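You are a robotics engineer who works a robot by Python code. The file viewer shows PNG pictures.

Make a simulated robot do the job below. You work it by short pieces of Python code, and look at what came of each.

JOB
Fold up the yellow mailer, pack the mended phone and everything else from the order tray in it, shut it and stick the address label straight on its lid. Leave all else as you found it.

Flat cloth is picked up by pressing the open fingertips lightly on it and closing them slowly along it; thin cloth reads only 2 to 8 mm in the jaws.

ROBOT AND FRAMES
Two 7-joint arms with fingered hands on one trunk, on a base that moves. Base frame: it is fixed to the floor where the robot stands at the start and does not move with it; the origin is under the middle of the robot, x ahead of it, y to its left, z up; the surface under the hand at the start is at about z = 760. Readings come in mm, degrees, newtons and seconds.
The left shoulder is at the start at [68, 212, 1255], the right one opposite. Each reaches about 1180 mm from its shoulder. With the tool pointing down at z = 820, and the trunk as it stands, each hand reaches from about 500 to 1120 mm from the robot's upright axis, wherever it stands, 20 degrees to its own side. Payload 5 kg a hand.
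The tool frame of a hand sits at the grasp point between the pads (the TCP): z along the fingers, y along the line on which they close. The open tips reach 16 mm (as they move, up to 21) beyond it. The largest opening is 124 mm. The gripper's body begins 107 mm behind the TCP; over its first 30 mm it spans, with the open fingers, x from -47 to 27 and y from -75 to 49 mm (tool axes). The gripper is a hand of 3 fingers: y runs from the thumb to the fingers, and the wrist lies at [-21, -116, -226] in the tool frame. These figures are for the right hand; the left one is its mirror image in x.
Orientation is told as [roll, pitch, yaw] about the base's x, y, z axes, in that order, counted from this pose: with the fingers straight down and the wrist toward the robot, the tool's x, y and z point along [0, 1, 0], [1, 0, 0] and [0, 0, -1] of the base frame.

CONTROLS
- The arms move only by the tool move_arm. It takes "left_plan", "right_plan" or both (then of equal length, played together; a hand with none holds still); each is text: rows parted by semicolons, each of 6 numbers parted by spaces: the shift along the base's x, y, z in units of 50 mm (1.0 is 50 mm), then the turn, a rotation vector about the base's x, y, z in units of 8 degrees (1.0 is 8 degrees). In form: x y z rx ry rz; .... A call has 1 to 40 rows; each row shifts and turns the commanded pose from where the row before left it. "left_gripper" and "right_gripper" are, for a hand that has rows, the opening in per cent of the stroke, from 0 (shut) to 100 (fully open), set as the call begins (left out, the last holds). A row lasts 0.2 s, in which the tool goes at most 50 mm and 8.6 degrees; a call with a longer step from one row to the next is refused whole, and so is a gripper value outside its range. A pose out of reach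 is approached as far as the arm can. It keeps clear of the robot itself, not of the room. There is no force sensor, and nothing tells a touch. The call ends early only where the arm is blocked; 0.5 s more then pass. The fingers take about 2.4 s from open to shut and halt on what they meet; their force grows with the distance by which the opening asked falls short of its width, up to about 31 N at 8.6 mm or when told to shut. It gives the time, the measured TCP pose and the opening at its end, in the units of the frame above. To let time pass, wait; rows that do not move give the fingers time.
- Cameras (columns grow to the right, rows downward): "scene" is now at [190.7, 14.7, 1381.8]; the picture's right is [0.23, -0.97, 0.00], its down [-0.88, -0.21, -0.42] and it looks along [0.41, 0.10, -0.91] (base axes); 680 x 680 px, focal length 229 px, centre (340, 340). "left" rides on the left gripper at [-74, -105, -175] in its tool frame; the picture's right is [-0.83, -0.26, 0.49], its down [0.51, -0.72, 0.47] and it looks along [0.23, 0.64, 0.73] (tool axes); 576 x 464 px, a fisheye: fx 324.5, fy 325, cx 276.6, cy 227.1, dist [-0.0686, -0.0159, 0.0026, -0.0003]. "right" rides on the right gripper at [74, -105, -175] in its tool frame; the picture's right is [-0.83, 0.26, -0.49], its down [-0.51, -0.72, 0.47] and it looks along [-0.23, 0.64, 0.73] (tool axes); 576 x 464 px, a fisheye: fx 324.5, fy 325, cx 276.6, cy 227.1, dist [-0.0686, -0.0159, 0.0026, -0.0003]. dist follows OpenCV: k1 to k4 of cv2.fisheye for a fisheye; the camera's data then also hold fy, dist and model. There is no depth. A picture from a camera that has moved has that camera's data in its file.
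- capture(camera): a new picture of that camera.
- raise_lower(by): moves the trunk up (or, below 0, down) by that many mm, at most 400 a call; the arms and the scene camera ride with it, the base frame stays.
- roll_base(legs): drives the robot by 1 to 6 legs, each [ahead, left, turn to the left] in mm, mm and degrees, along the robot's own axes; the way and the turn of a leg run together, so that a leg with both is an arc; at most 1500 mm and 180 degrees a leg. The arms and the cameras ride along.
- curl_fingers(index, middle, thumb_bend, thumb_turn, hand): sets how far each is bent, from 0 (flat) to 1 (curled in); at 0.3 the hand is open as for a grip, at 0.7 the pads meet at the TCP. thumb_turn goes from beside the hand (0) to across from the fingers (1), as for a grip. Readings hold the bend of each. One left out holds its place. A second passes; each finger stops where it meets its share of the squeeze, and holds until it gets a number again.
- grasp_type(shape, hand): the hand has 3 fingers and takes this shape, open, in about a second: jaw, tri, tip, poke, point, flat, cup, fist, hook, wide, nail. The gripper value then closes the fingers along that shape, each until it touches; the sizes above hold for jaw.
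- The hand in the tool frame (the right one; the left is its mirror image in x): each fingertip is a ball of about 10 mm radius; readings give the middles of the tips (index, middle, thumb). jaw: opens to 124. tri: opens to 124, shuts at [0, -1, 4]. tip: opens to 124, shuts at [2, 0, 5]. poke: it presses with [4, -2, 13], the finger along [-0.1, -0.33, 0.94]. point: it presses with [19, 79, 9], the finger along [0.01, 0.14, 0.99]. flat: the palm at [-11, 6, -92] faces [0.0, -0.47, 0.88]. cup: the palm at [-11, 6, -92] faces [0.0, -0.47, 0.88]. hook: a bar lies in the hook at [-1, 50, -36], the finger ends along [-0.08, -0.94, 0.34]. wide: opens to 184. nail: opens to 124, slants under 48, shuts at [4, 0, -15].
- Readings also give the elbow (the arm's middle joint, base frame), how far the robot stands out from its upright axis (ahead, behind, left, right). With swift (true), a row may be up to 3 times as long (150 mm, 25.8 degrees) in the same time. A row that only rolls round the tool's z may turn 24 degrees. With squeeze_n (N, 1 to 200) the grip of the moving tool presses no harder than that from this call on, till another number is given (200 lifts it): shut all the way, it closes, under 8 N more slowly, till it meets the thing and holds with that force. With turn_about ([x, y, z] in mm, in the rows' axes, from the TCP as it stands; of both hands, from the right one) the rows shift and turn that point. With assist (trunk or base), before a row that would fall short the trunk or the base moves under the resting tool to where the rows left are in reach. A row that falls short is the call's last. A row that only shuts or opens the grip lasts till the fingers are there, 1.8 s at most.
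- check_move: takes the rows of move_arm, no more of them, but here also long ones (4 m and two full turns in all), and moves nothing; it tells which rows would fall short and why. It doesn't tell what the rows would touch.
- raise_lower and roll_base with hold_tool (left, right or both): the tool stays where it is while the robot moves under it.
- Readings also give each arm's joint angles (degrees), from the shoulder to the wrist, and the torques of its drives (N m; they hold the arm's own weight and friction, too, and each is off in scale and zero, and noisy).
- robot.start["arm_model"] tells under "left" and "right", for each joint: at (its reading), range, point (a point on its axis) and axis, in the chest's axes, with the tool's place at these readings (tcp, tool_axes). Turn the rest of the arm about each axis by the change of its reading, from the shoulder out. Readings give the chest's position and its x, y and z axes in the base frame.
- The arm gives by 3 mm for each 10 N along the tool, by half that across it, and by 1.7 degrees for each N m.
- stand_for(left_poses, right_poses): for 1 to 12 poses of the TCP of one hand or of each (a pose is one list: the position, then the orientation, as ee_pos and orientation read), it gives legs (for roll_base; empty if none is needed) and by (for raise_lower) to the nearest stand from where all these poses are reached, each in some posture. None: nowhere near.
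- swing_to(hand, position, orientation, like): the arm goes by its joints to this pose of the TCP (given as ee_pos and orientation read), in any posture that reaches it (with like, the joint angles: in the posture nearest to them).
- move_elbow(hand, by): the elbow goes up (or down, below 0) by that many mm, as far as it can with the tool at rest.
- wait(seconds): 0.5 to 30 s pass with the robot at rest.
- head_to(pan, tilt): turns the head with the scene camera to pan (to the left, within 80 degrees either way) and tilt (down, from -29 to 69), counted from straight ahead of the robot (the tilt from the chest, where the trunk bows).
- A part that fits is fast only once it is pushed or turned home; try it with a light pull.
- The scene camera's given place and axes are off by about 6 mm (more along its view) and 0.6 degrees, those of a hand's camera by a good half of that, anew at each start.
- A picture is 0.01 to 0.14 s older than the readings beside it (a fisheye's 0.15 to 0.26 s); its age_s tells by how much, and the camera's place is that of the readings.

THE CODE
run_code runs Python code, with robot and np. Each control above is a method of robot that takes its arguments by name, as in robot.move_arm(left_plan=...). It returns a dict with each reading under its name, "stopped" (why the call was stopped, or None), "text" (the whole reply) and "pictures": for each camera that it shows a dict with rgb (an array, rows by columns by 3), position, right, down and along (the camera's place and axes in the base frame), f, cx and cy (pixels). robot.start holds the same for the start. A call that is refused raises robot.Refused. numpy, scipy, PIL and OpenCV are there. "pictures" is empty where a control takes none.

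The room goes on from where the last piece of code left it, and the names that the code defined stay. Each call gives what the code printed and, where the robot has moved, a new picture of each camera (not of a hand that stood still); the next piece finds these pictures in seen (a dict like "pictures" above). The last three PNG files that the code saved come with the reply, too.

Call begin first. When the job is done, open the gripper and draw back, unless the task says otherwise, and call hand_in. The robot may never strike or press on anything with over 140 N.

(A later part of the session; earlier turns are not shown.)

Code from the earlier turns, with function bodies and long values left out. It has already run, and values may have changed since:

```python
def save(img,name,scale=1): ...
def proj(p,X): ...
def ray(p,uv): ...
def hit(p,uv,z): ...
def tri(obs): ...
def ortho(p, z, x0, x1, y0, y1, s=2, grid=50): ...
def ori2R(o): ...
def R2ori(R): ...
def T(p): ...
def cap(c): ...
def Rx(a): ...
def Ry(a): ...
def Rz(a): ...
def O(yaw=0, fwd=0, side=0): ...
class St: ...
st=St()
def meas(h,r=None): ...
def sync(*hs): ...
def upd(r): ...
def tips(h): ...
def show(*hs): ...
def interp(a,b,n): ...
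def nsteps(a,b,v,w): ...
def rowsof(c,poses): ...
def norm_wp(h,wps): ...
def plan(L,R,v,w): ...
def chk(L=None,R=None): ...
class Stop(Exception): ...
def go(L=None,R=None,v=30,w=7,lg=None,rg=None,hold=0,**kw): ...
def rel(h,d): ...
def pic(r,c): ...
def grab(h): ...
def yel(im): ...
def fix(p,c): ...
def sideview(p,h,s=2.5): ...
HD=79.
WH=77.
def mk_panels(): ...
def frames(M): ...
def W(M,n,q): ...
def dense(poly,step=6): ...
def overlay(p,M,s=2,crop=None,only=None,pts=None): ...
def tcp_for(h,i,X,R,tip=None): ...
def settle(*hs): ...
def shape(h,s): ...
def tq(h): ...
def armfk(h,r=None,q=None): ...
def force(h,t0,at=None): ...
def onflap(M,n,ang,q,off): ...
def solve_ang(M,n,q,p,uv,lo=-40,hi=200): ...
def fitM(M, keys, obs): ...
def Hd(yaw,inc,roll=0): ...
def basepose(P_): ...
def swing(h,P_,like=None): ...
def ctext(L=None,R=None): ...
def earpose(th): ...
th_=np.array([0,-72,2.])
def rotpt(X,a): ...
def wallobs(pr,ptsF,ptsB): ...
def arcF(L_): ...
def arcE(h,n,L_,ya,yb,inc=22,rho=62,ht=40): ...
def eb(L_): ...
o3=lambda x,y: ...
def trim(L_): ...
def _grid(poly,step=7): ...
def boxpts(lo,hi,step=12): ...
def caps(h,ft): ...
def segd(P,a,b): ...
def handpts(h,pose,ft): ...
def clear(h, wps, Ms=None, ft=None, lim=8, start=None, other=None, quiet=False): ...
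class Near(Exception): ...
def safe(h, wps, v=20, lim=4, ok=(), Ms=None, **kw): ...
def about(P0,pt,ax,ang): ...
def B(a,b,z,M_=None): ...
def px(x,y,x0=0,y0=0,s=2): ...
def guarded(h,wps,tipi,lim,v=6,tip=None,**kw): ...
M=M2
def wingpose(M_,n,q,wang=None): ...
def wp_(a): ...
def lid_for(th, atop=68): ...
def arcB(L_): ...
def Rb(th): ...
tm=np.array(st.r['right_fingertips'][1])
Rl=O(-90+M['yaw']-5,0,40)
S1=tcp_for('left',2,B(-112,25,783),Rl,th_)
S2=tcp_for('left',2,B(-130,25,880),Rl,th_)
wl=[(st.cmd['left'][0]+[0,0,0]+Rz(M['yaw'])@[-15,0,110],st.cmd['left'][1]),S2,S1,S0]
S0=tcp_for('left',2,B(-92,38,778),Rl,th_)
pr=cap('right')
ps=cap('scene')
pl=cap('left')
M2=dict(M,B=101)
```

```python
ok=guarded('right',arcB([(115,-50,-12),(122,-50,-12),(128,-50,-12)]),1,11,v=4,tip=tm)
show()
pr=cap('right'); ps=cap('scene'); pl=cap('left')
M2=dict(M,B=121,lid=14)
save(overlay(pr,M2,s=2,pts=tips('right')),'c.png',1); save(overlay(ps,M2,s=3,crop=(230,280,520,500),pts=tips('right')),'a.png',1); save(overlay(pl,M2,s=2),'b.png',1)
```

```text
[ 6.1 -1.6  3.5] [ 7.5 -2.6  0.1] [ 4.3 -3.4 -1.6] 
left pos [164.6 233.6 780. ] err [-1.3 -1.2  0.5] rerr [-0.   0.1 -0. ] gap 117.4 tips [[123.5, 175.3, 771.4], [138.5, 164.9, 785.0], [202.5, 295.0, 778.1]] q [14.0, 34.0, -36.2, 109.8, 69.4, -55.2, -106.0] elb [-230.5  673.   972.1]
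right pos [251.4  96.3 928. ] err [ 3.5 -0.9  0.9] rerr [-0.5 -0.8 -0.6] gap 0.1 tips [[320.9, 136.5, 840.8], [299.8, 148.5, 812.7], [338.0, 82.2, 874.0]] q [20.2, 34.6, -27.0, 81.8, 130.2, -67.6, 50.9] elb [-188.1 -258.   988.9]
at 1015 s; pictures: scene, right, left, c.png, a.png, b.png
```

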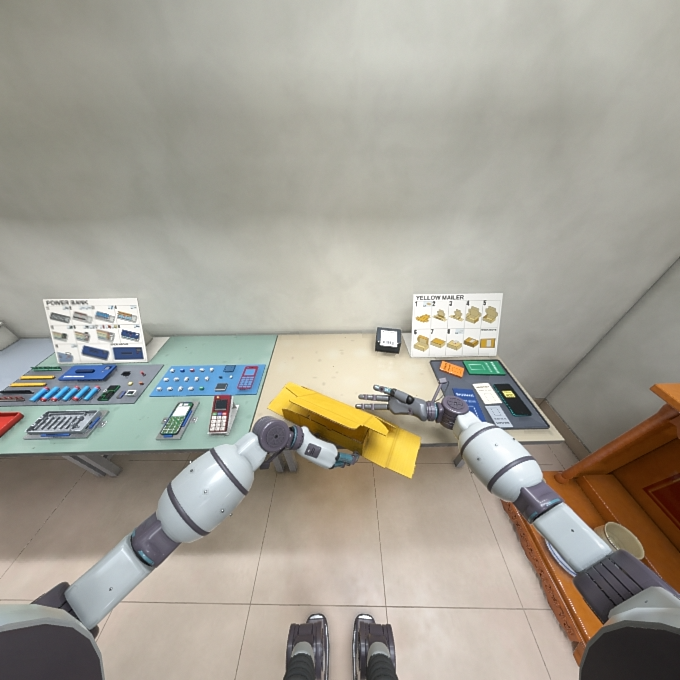

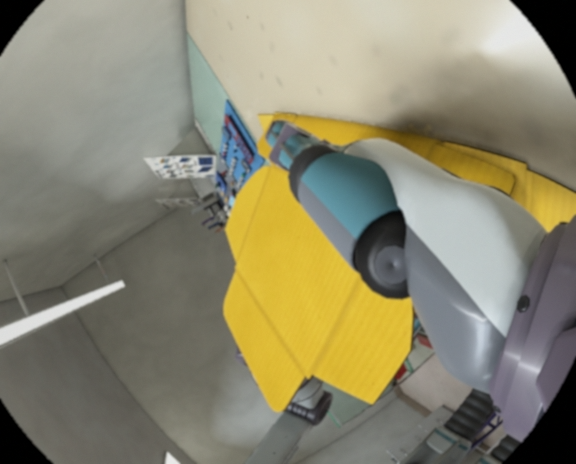

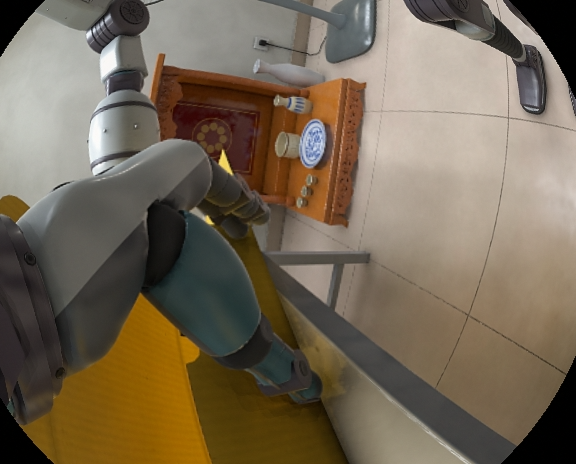

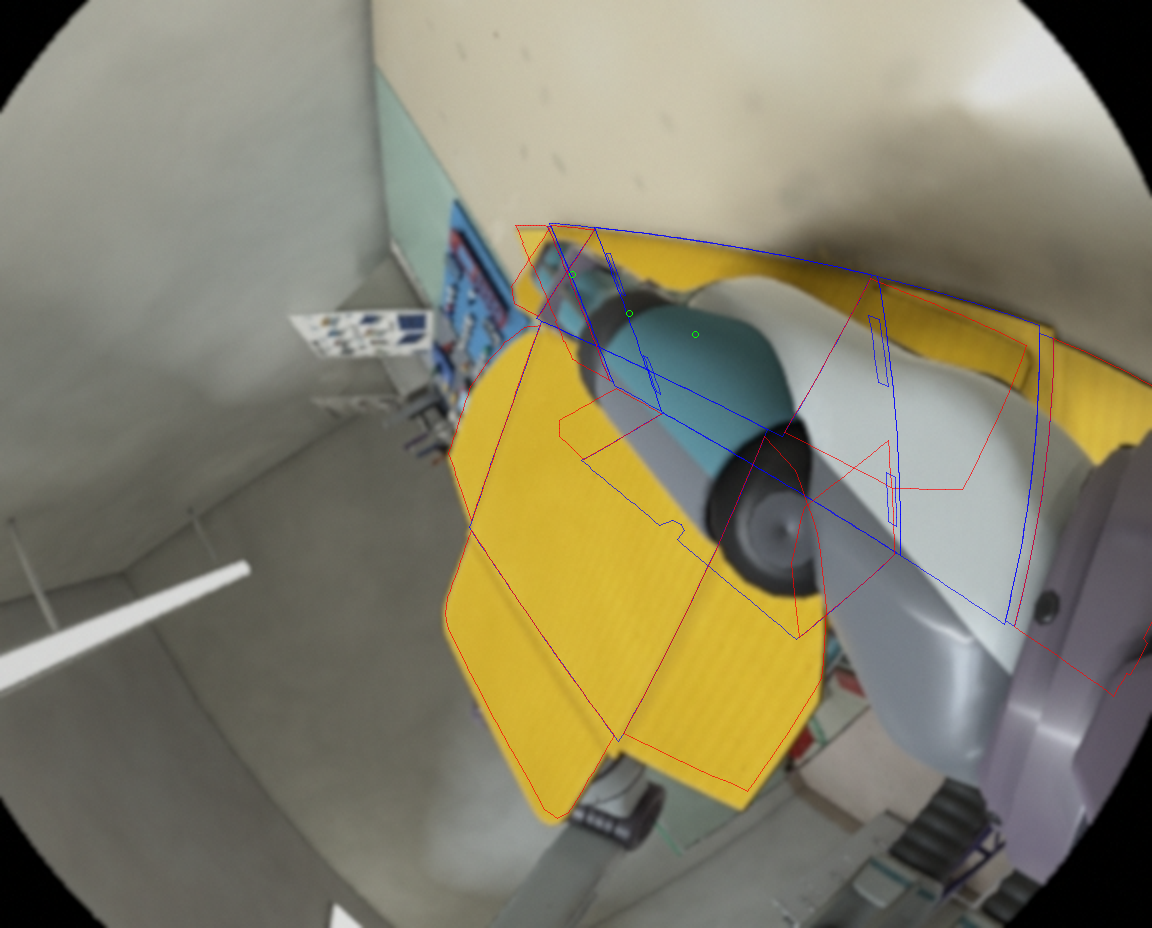

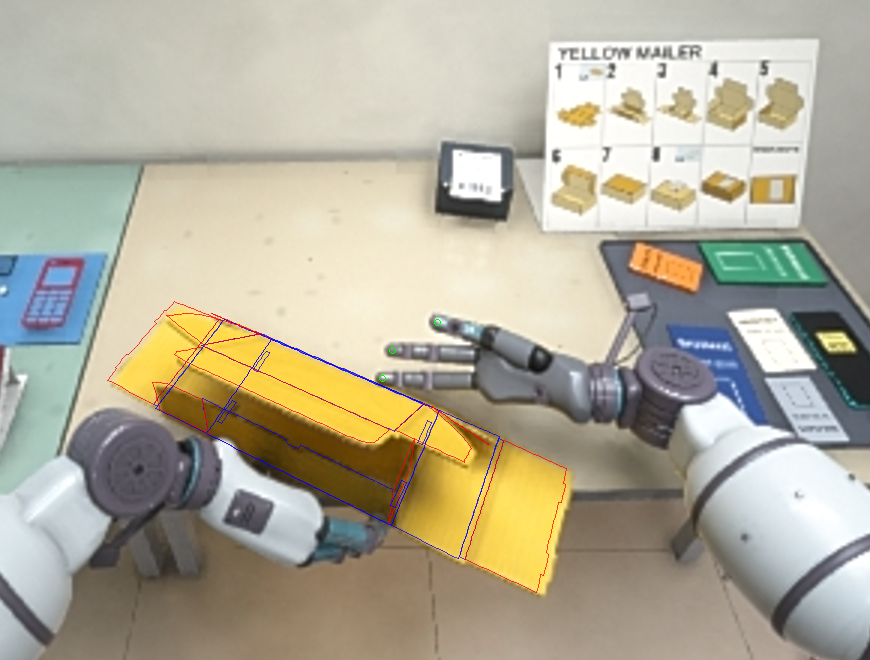

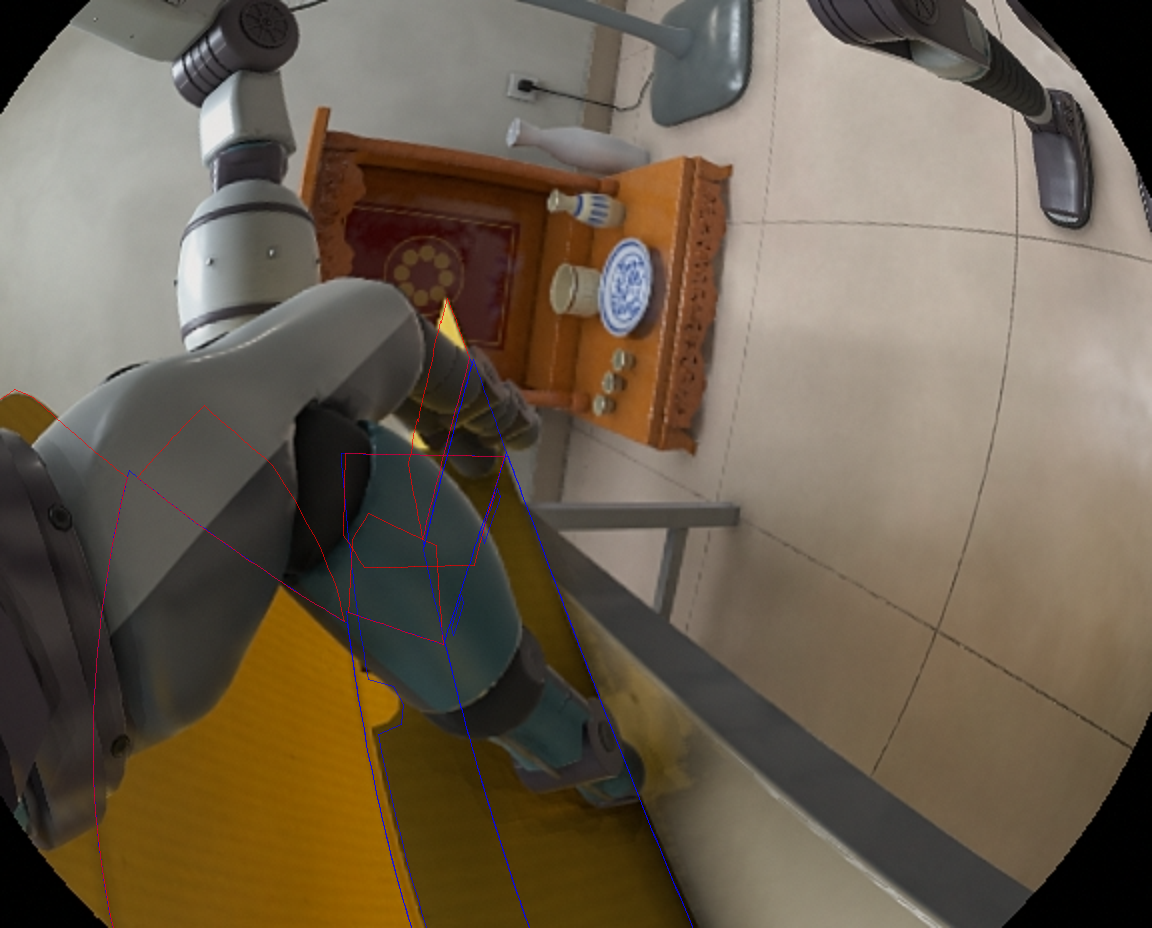

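```python
ok=guarded('right',arcB([(130.5,-50,-12)]),1,11,v=4,tip=tm)
upd(robot.wait(seconds=2))
go(R=arcB([(120,-50,-12),(110,-50,-12),(100,-50,-12),(92,-50,-14),(88,-50,-24)]),v=2.5)
show()
pr=cap('right'); ps=cap('scene'); pl=cap('left')
M2=dict(M,B=96,lid=5)
save(overlay(pr,M2,s=2,pts=tips('right')),'c.png',1); save(overlay(ps,M2,s=3,crop=(230,280,520,500),pts=tips('right')),'a.png',1); save(overlay(pl,M2,s=2),'b.png',1)
```

```text
[3.6 0.3 0.7] 
left pos [166.4 232.5 778.3] err [ 0.5 -2.3 -1.2] rerr [-0.2  0.1  0.1] gap 118.8 tips [[125.3, 174.1, 769.9], [141.8, 162.8, 784.7], [205.6, 293.9, 776.4]] q [14.0, 33.8, -36.2, 109.6, 69.4, -55.1, -106.0] elb [-227.8  673.3  970.5]
right pos [314.9  73.  936.1] err [1.5 2.  0.4] rerr [0.1 0.2 0.3] gap 0.1 tips [[366.6, 116.0, 838.5], [341.0, 131.6, 818.3], [387.6, 59.2, 864.3]] q [25.7, 33.2, -27.6, 73.9, 133.2, -69.6, 61.7] elb [-149.  -244.7  995.9]
at 1027 s; pictures: scene, right, c.png, a.png, b.png
```

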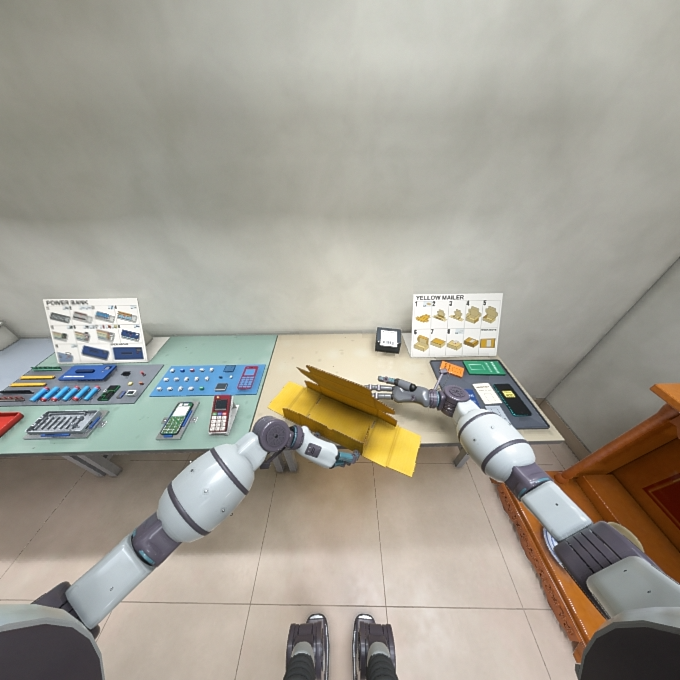

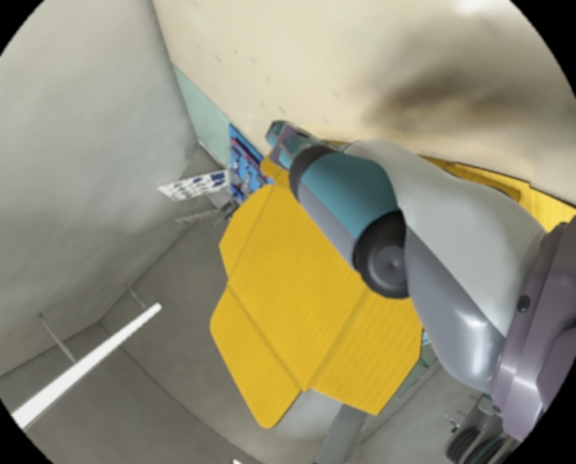

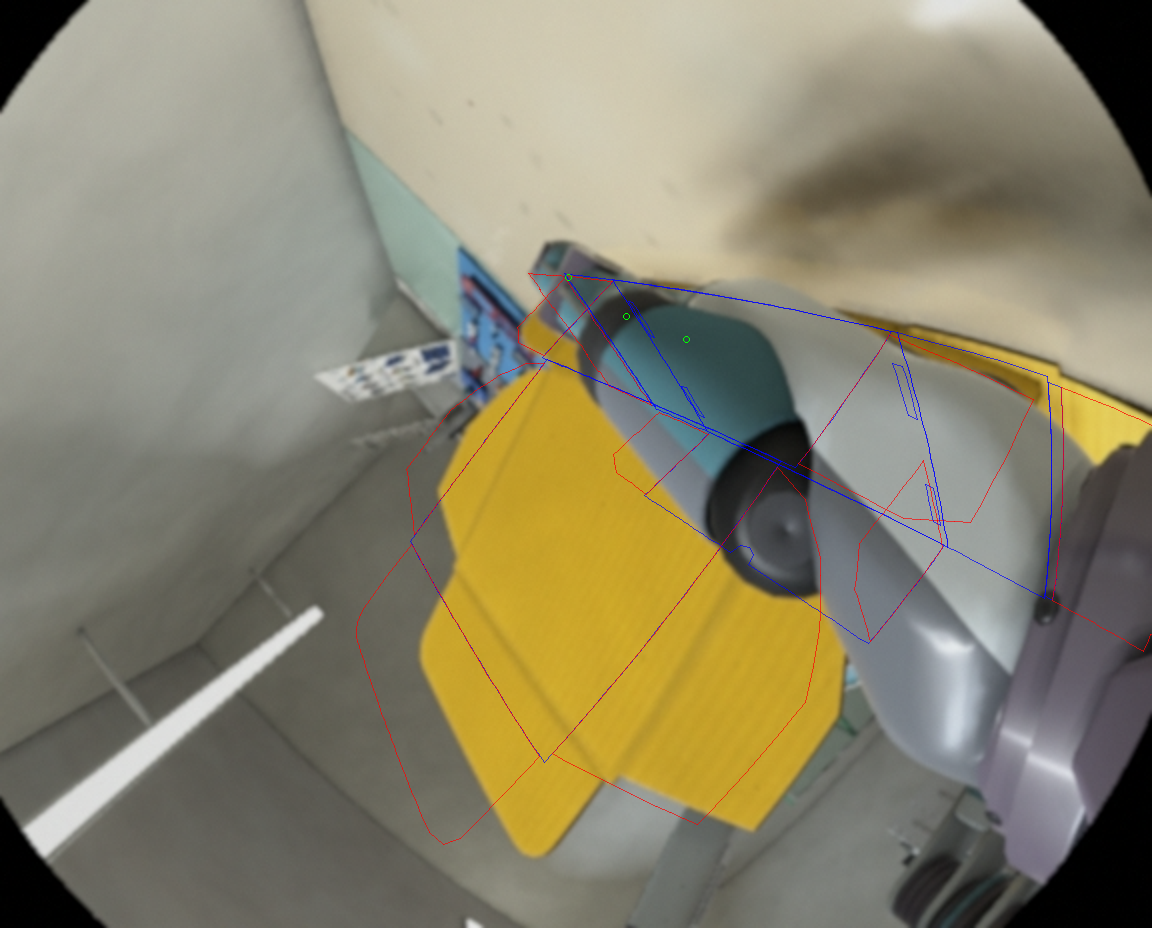

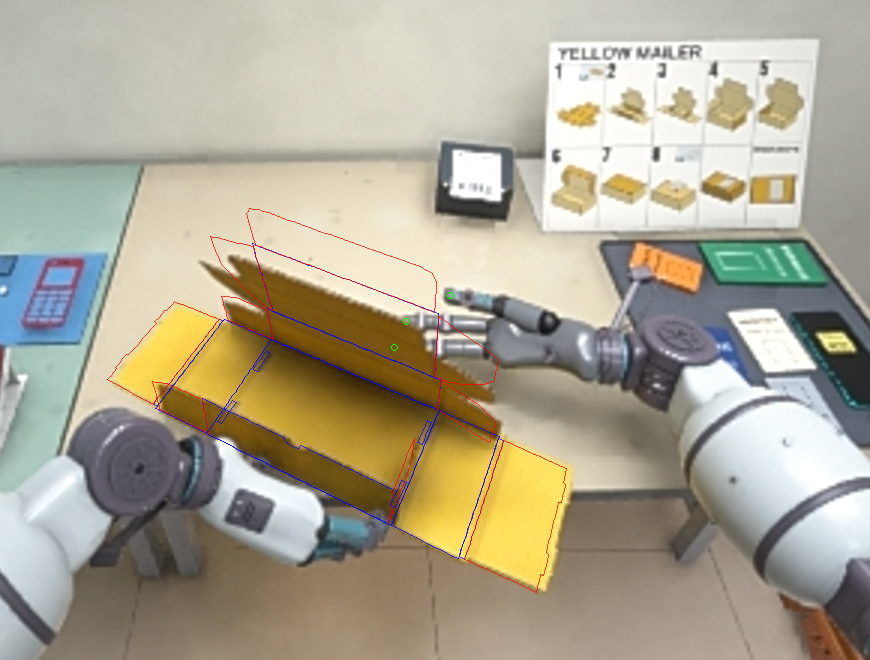

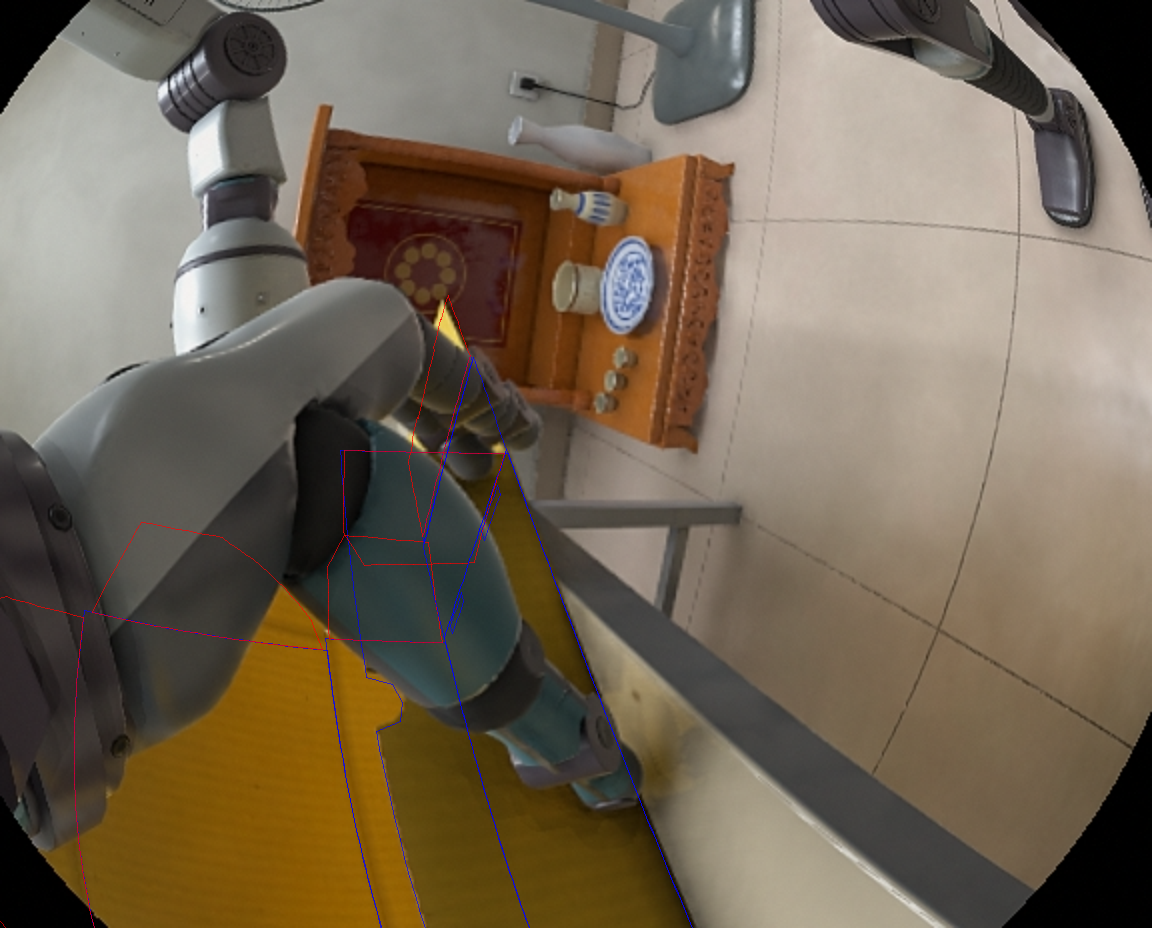

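```python
obs=[(pr,'wR',(HD+WH+124,-180.5),px(753,830)),(pr,'wR',(HD+WH+149,-111.5),px(620,777)),(pr,'wL',(HD+WH+124,180.5),px(438,489)),(pr,'lid',(HD+WH+154.5,111.5),px(456,568)),(pr,'lid',(HD+WH,111.5),px(556,362)),
     (ps,'wL',(HD+WH+124,180.5),px(200,260,230,280,3))]
M.update(B=97,lid=15); fitM(M,['B','lid','wR','wL'],obs)
M.update(eBR=6,tuck=0)
def pin(a,b,z,side=0,yaw=-90): return (B(a,b,z),O(yaw+M['yaw'],0,side))
wl=[tcp_for('left',2,B(-125,38,783),Rl,th_),tcp_for('left',2,B(-135,60,875),Rl,th_),pin(-50,20,875,38),pin(-5,20,850,35),pin(38,20,795,32),pin(38,20,785,32)]
clear('left',wl,lim=15); ctext(L=wl)
for s_ in (32,25,20,10,0,-5,-8):
    for lid in (15,10,5,0,-5,-10):
        o=clear('left',[pin(38,20,778,s_)],[dict(M,B=88,lid=lid)],lim=0,quiet=True)
        o={k:v for k,v in o.items() if k[0] not in('base','table')}
        if not o: break
    print(s_,lid,o)
```

```text
{'B': 102.9, 'lid': 10.5, 'wR': 6.7, 'wL': -9.1} res [-1.1 -3.4 -0.5 -4.3  0.   0.4  1.6 -1.3  0.2  3.  -1.1 -1.1]
left near: {'F/tip1': (12, 0), 'F/tip2': (13, 0), 'table/tip2': (10, 0), 'tuck/wrist': (2, 4), 'B/tip1': (5, 4), 'lid/wrist': (9, 4), 'base/tip0': (4, 5), 'B/f1': (10, 4), 'lid/f1': (14, 4), 'lid/palm': (15, 4), 'wL/wrist': (10, 4), 'table/tip0': (7, 5), 'base/tip2': (10, 5)}
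every row is in reach
32 15 {}
25 15 {}
20 15 {}
10 5 {}
0 -10 {}
-5 -10 {('lid', 'wrist'): (-13, 0), ('wL', 'wrist'): (-14, 0), ('tuck', 'wrist'): (-10, 0)}
-8 -10 {('lid', 'palm'): (-1, 0), ('lid', 'wrist'): (-22, 0), ('wL', 'wrist'): (-25, 0), ('tuck', 'wrist'): (-19, 0)}
at 1027 s; pictures: scene
```

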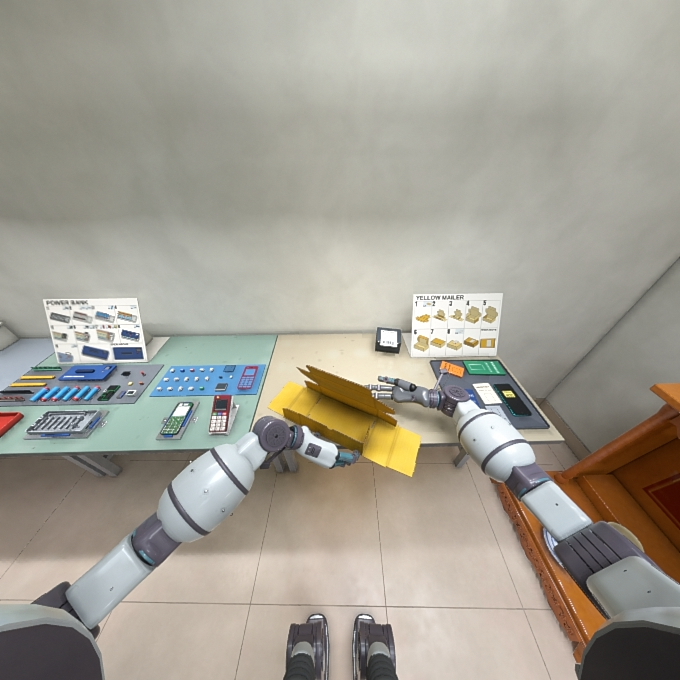

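```python
wl=[tcp_for('left',2,B(-125,38,783),Rl,th_),tcp_for('left',2,B(-135,60,875),Rl,th_),pin(-50,20,875,38),pin(-8,20,850,37),pin(32,20,797,35),pin(33,20,786,35)]
safe('left',wl,v=18,lim=3)
go(L=pin(33,20,776,35),v=3,hold=1)
go(R=arcB([(90,-50,-12)]),v=4)
show('left')
go(L=[pin(34,20,773,25),pin(35,20,771,15),pin(36,20,770,8)],v=4,w=1.5,hold=1)
show()
pr=cap('right'); ps=cap('scene'); pl=cap('left')
M2=dict(M,B=89,lid=3)
save(overlay(pr,M2,s=2,pts=tips('right')),'c.png',1); save(overlay(ps,M2,s=3,crop=(230,280,520,500),pts=tips('right')),'a.png',1); save(overlay(pl,M2,s=2),'b.png',1)
```

```text
left pos [310.4 221.1 778.1] err [ 1.9 -2.6  2.1] rerr [-1.1  0.4  0.1] gap 118.8 tips [[275.4, 159.1, 771.2], [292.5, 149.4, 784.4], [343.9, 285.7, 774.8]] q [28.8, 25.0, -36.8, 90.5, 71.7, -60.7, -104.2] elb [-117.   607.4  973.2]
left pos [313.6 220.8 776.6] err [ 2.4 -1.5  6.6] rerr [-0.8 -0.2  0.4] gap 112.7 tips [[274.7, 162.2, 771.7], [296.4, 148.7, 774.5], [344.3, 283.8, 774.3]] q [41.6, 19.3, -42.7, 76.9, 72.4, -80.7, -87.7] elb [ -24.8  559.7 1011.7]
right pos [301.9  79.7 936.2] err [ 1.9  2.3 -0.3] rerr [-0.3  0.1 -0. ] gap 0.1 tips [[354.7, 121.6, 838.7], [330.9, 136.9, 817.7], [375.2, 64.9, 865.3]] q [24.1, 34.1, -28.2, 76.5, 133.3, -67.8, 61.3] elb [-164.3 -254.1  994.8]
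at 1039 s; pictures: scene, right, left, c.png, a.png, b.png
```

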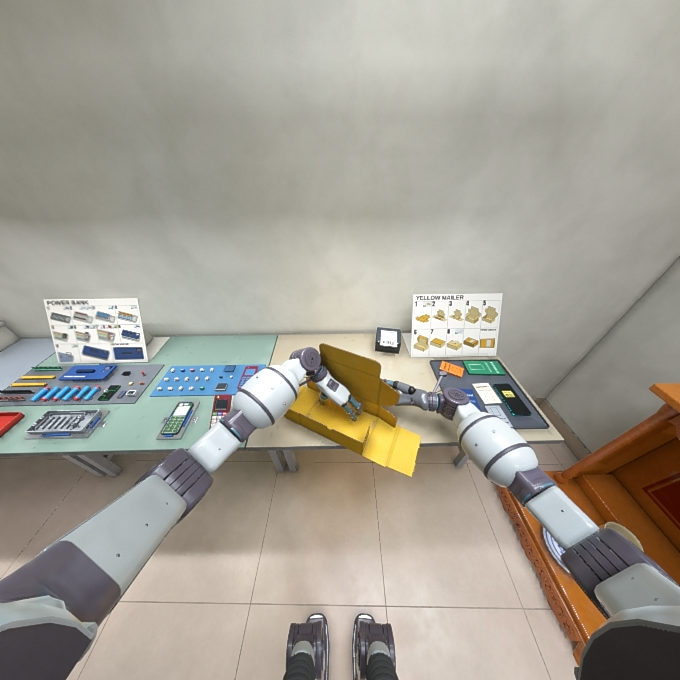

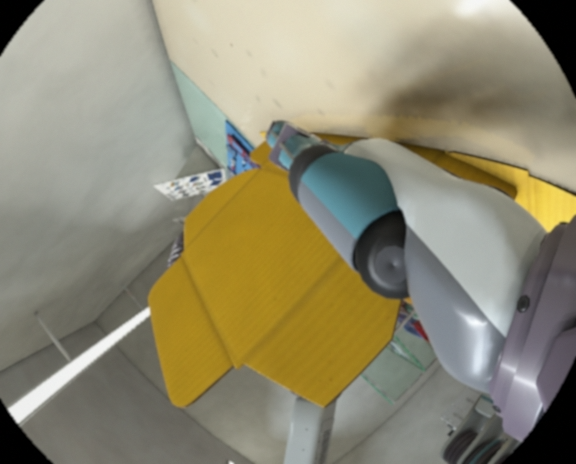

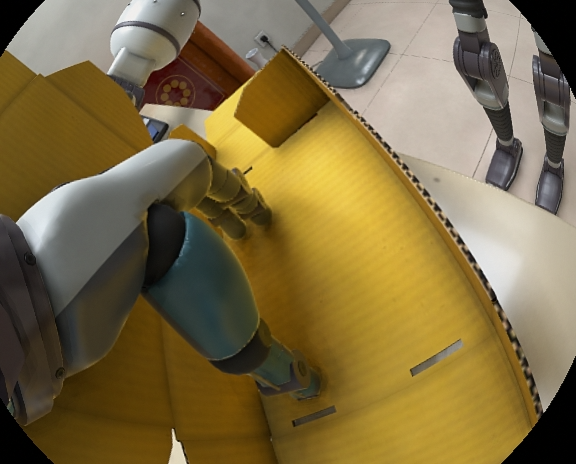

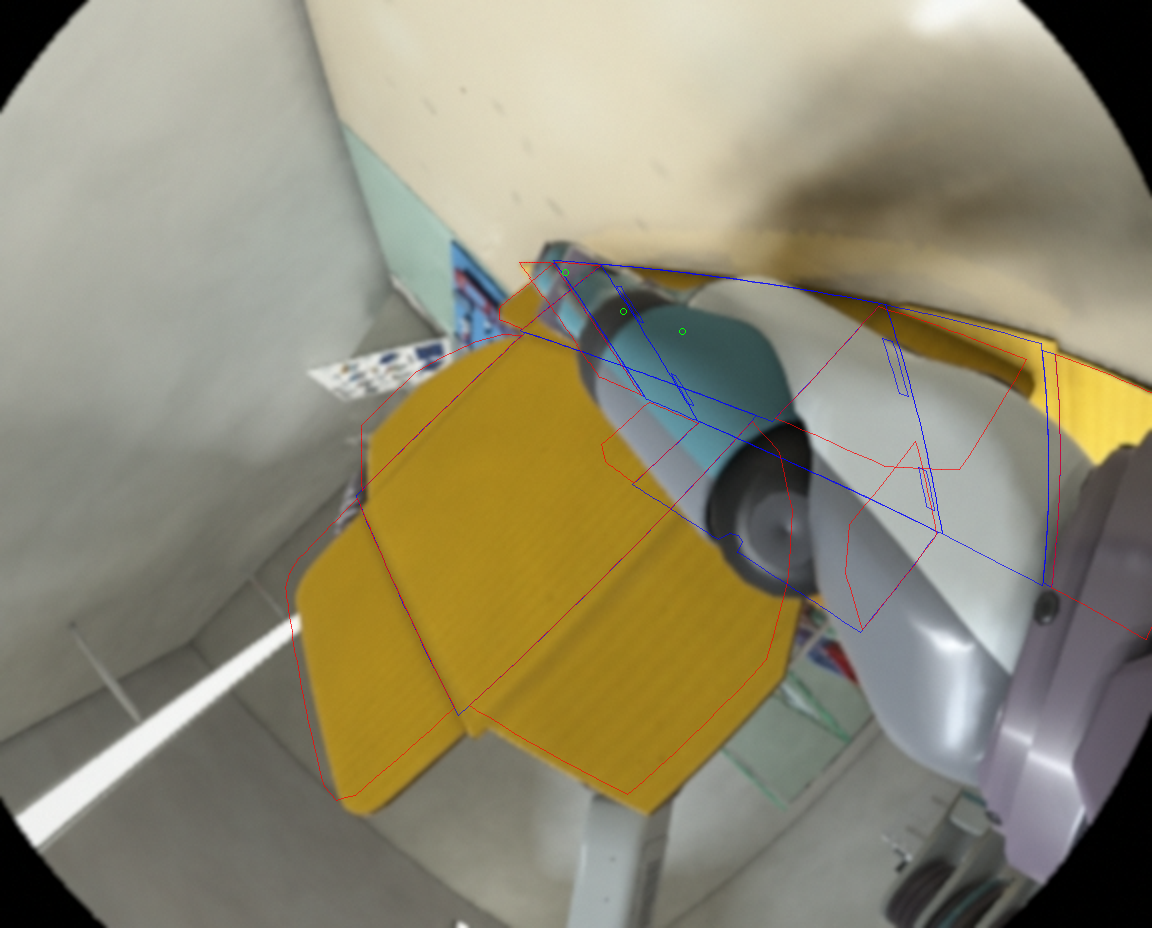

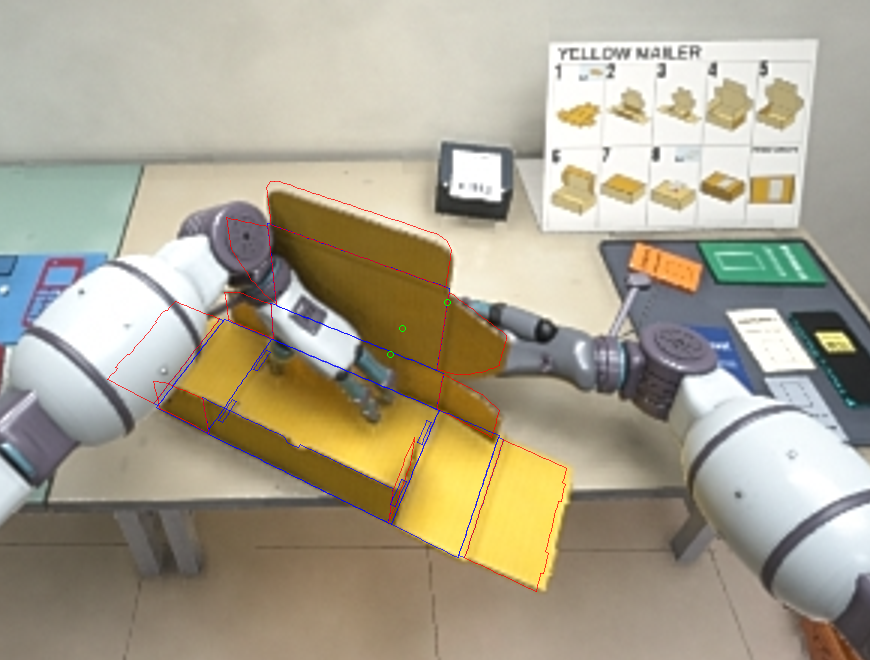

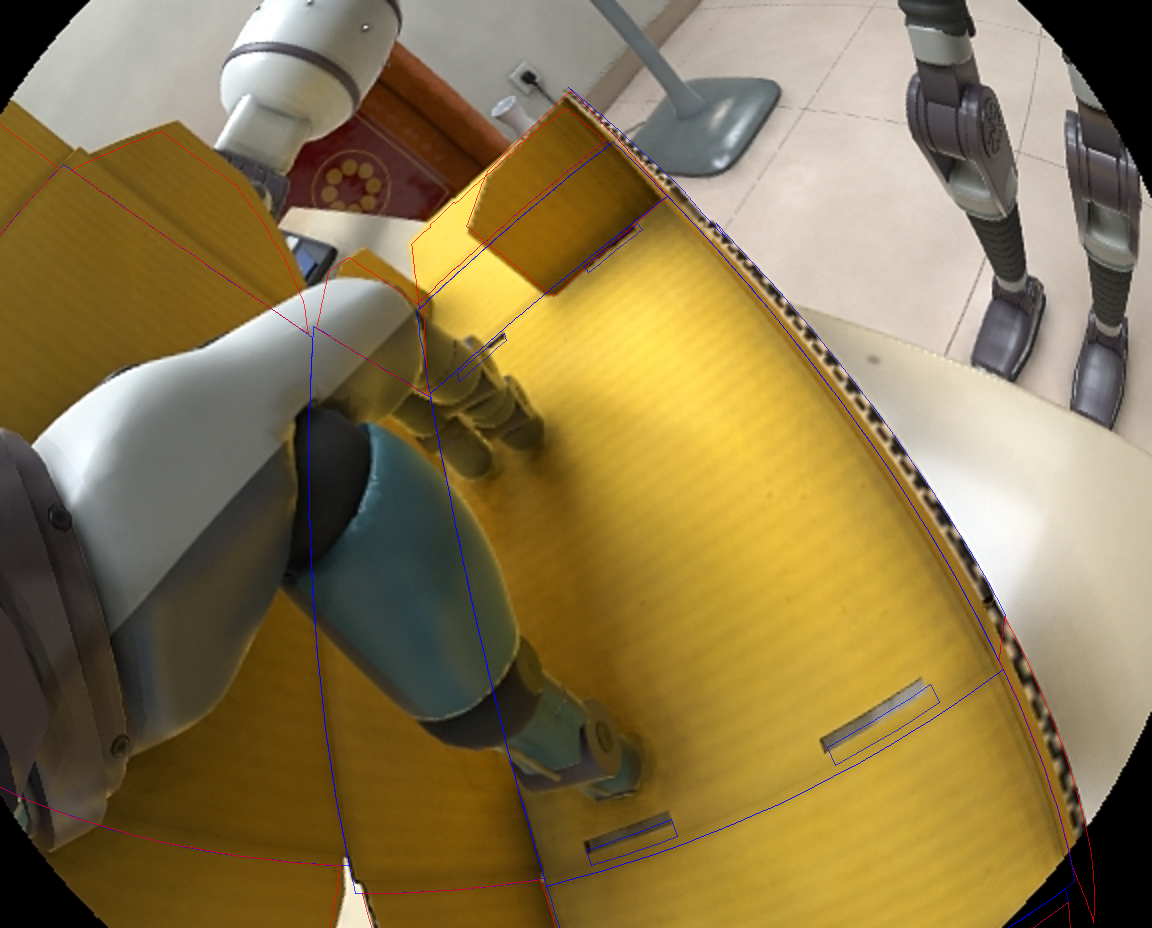

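```python
go(L=[pin(37,20,769,3),pin(37.5,20,768,-1)],v=4,w=1,hold=4)
show()
pr=cap('right'); ps=cap('scene'); pl=cap('left')
M.update(v=219,u=269.5)
M2=dict(M,B=88,lid=-6)
save(overlay(pr,M2,s=2,pts=tips('right')),'c.png',1); save(overlay(ps,M2,s=3,crop=(230,280,520,500),pts=tips('right')),'a.png',1); save(overlay(pl,M2,s=2),'b.png',1)
```

```text
left pos [313.3 218.6 775.3] err [ 0.9 -3.1  7.3] rerr [-1.6 -0.   0.2] gap 110.1 tips [[273.9, 158.7, 773.0], [293.8, 147.1, 772.0], [342.8, 280.0, 771.2]] q [45.6, 16.2, -44.1, 69.5, 74.1, -86.8, -85.1] elb [   5.   534.5 1025.6]
right pos [300.5  79.  935.7] err [ 0.5  1.6 -0.8] rerr [-0.6 -0.1 -0.1] gap 0.1 tips [[353.7, 120.5, 838.2], [329.7, 133.9, 813.4], [374.1, 63.9, 865.1]] q [24.1, 34.1, -28.2, 76.5, 133.1, -67.7, 61.2] elb [-162.7 -253.1  995.7]
at 1044 s; pictures: scene, left, c.png, a.png, b.png
```

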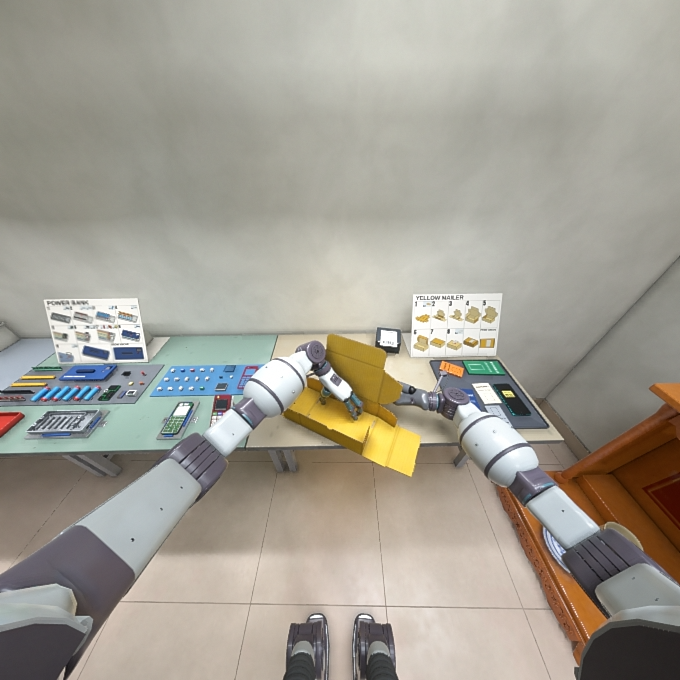

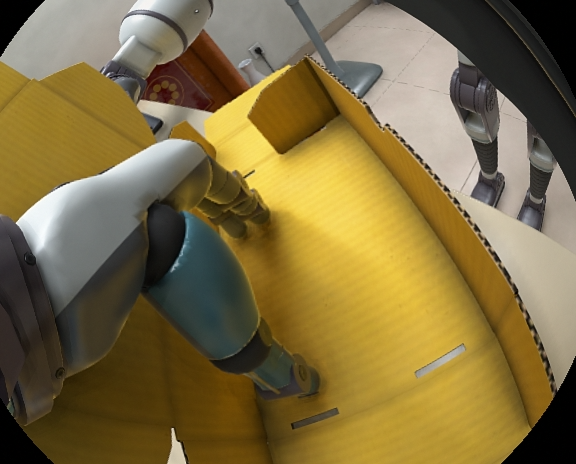

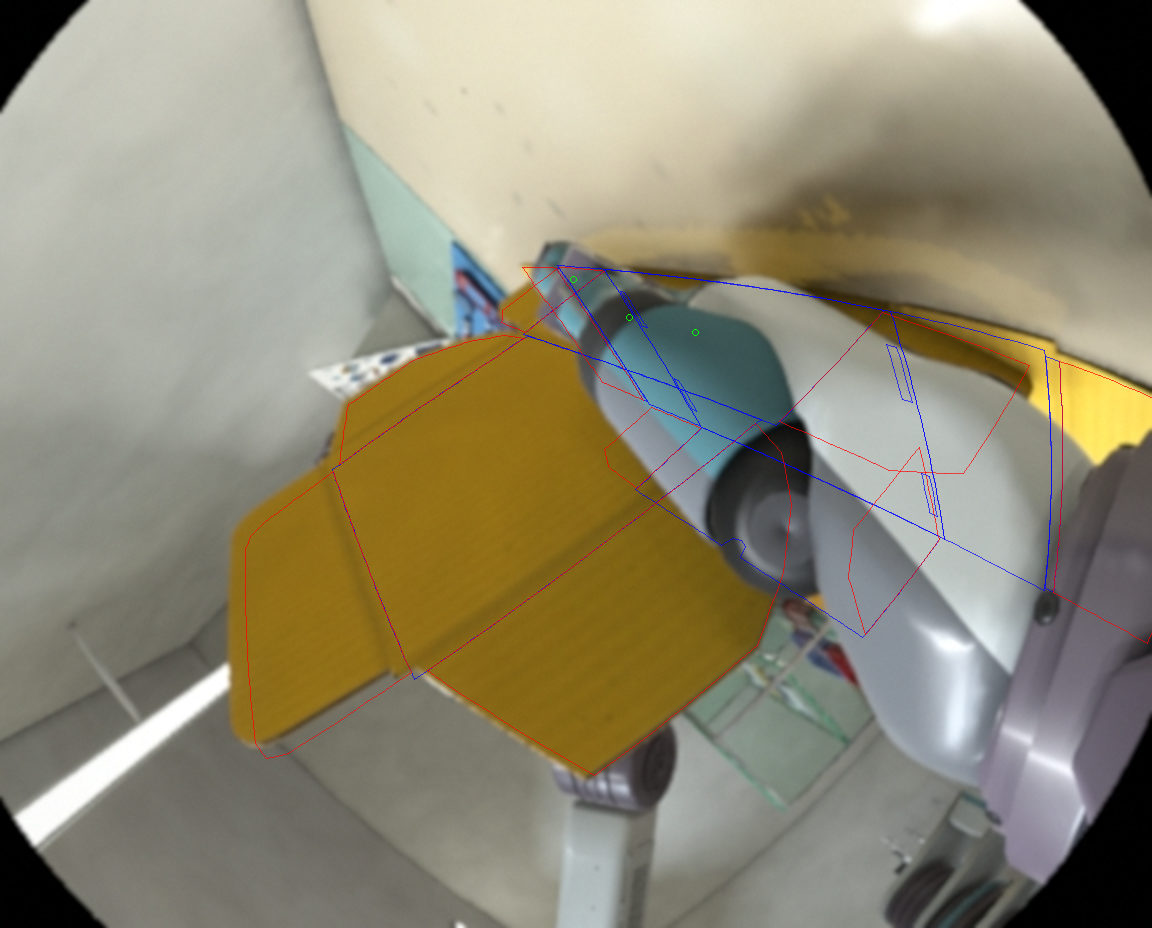

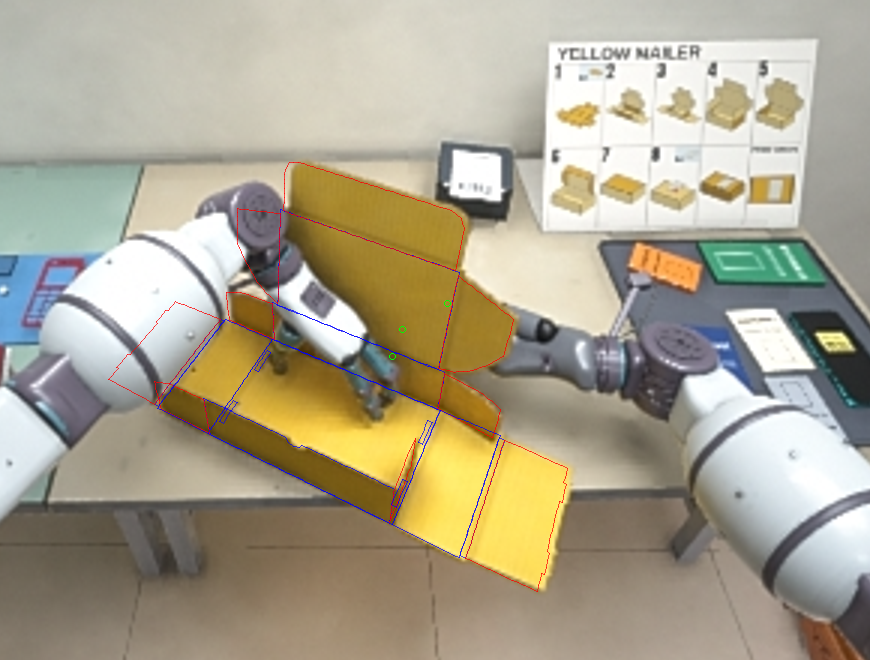

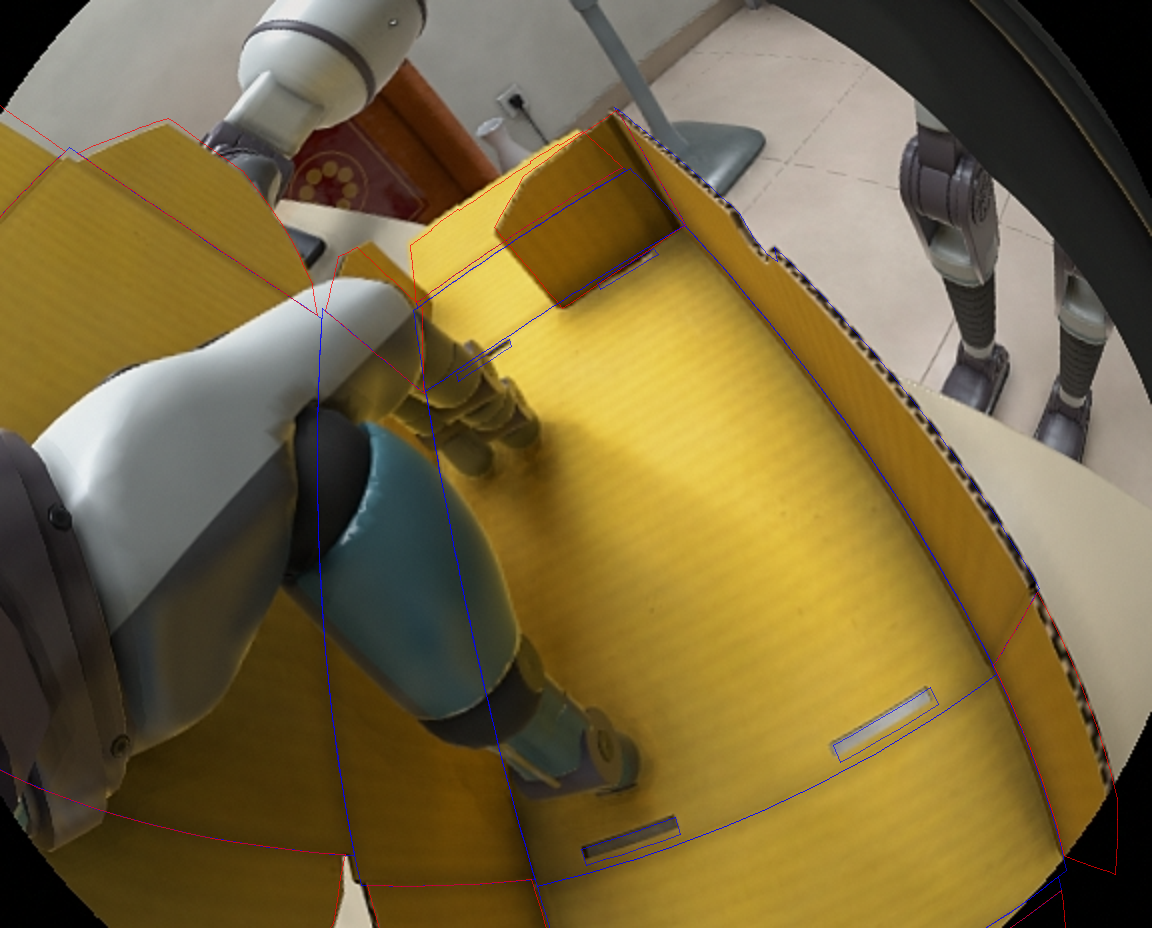

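```python
go(L=[pin(37,20,768,3)],v=4,w=1,hold=1)
M.update(B=88,lid=-5,wR=8,eBR=10,tuck=-3,wL=-8)
a1=arcB([(88,-50,-26)])[0]
a2=arcB([(88,-150,-30)])[0]
e0=eb([(8,-26)])[0]
wr=[a1,a2,e0]
clear('right',wr,lim=15); ctext(R=wr)
A=[(10,-13),(25,-12),(40,-12),(55,-12),(70,-12),(85,-12),(100,-12),(112,-12),(122,-12),(129,-12)]
clear('right',eb(A),[dict(M,eBR=a) for a,o in A],lim=12); ctext(R=wr+eb(A))
```

```text
right near: {'B/f1': (10, 0), 'lid/f1': (15, 0), 'B/tip1': (5, 0), 'lid/tip1': (13, 0), 'table/tip1': (12, 2), 'eBR/tip1': (15, 2), 'SR/tip1': (14, 2)}
every row is in reach
right near: {'eBR/tip0': (1, 5), 'eBR/f1': (9, 0), 'eBR/tip1': (-1, 1), 'SR/tip1': (10, 0), 'eFR/tip0': (7, 6), 'base/tip1': (11, 9), 'eFR/tip1': (8, 6), 'eFR/f1': (9, 8)}
every row is in reach
at 1048 s; pictures: scene, left
```

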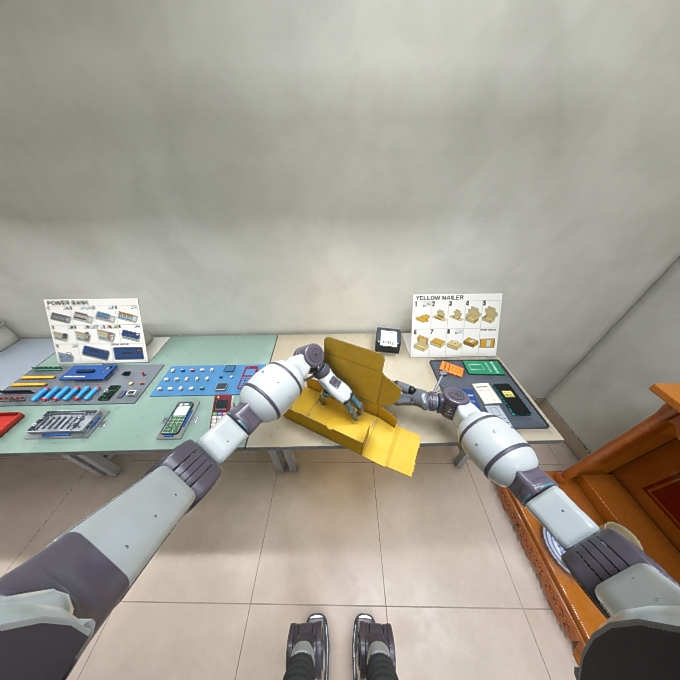

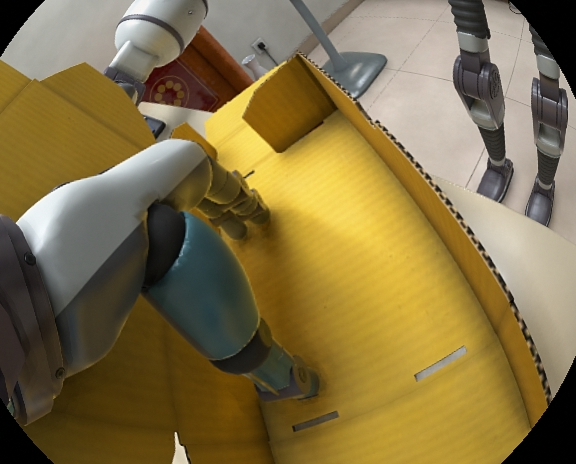

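```python
go(R=wr[:1],v=4)
safe('right',wr[1:],v=14,lim=5)
ok=guarded('right',eb(A[:6]),1,9,v=6,tip=tm)
show()
pr=cap('right'); ps=cap('scene'); pl=cap('left')
M2=dict(M,eBR=82)
save(overlay(pr,M2,s=2,pts=tips('right')),'c.png',1); save(overlay(ps,M2,s=3,crop=(230,280,520,500),pts=tips('right')),'a.png',1); save(overlay(pl,M2,s=2),'b.png',1)
```

```text
[ 1.5 -0.8 -1.9] [ 1.1 -0.6 -1.3] [ 0.6  1.3 -1. ] [ 1.7 -0.3 -1.5] [ 3.2 -1.  -1.7] [ 3.3 -2.1 -1.8] 
left pos [312.5 217.7 776.4] err [ 1.  -2.7  8.4] rerr [-1.3 -0.   0.1] gap 110.1 tips [[273.2, 157.8, 773.1], [295.0, 146.2, 773.0], [342.7, 280.2, 773.9]] q [44.0, 17.5, -43.5, 73.0, 73.4, -84.5, -86.0] elb [  -8.9  546.3 1019.4]
right pos [112.9  77.7 851.8] err [ 2.8 -0.6 -0.5] rerr [-0.3  0.3 -0.3] gap 0.1 tips [[234.3, 82.0, 816.0], [228.5, 85.5, 782.3], [211.0, 53.3, 872.3]] q [0.1, 43.1, -19.7, 102.2, 110.5, -50.4, 20.4] elb [-318.6 -322.6 1013.6]
at 1065 s; pictures: scene, right, c.png, a.png, b.png
```

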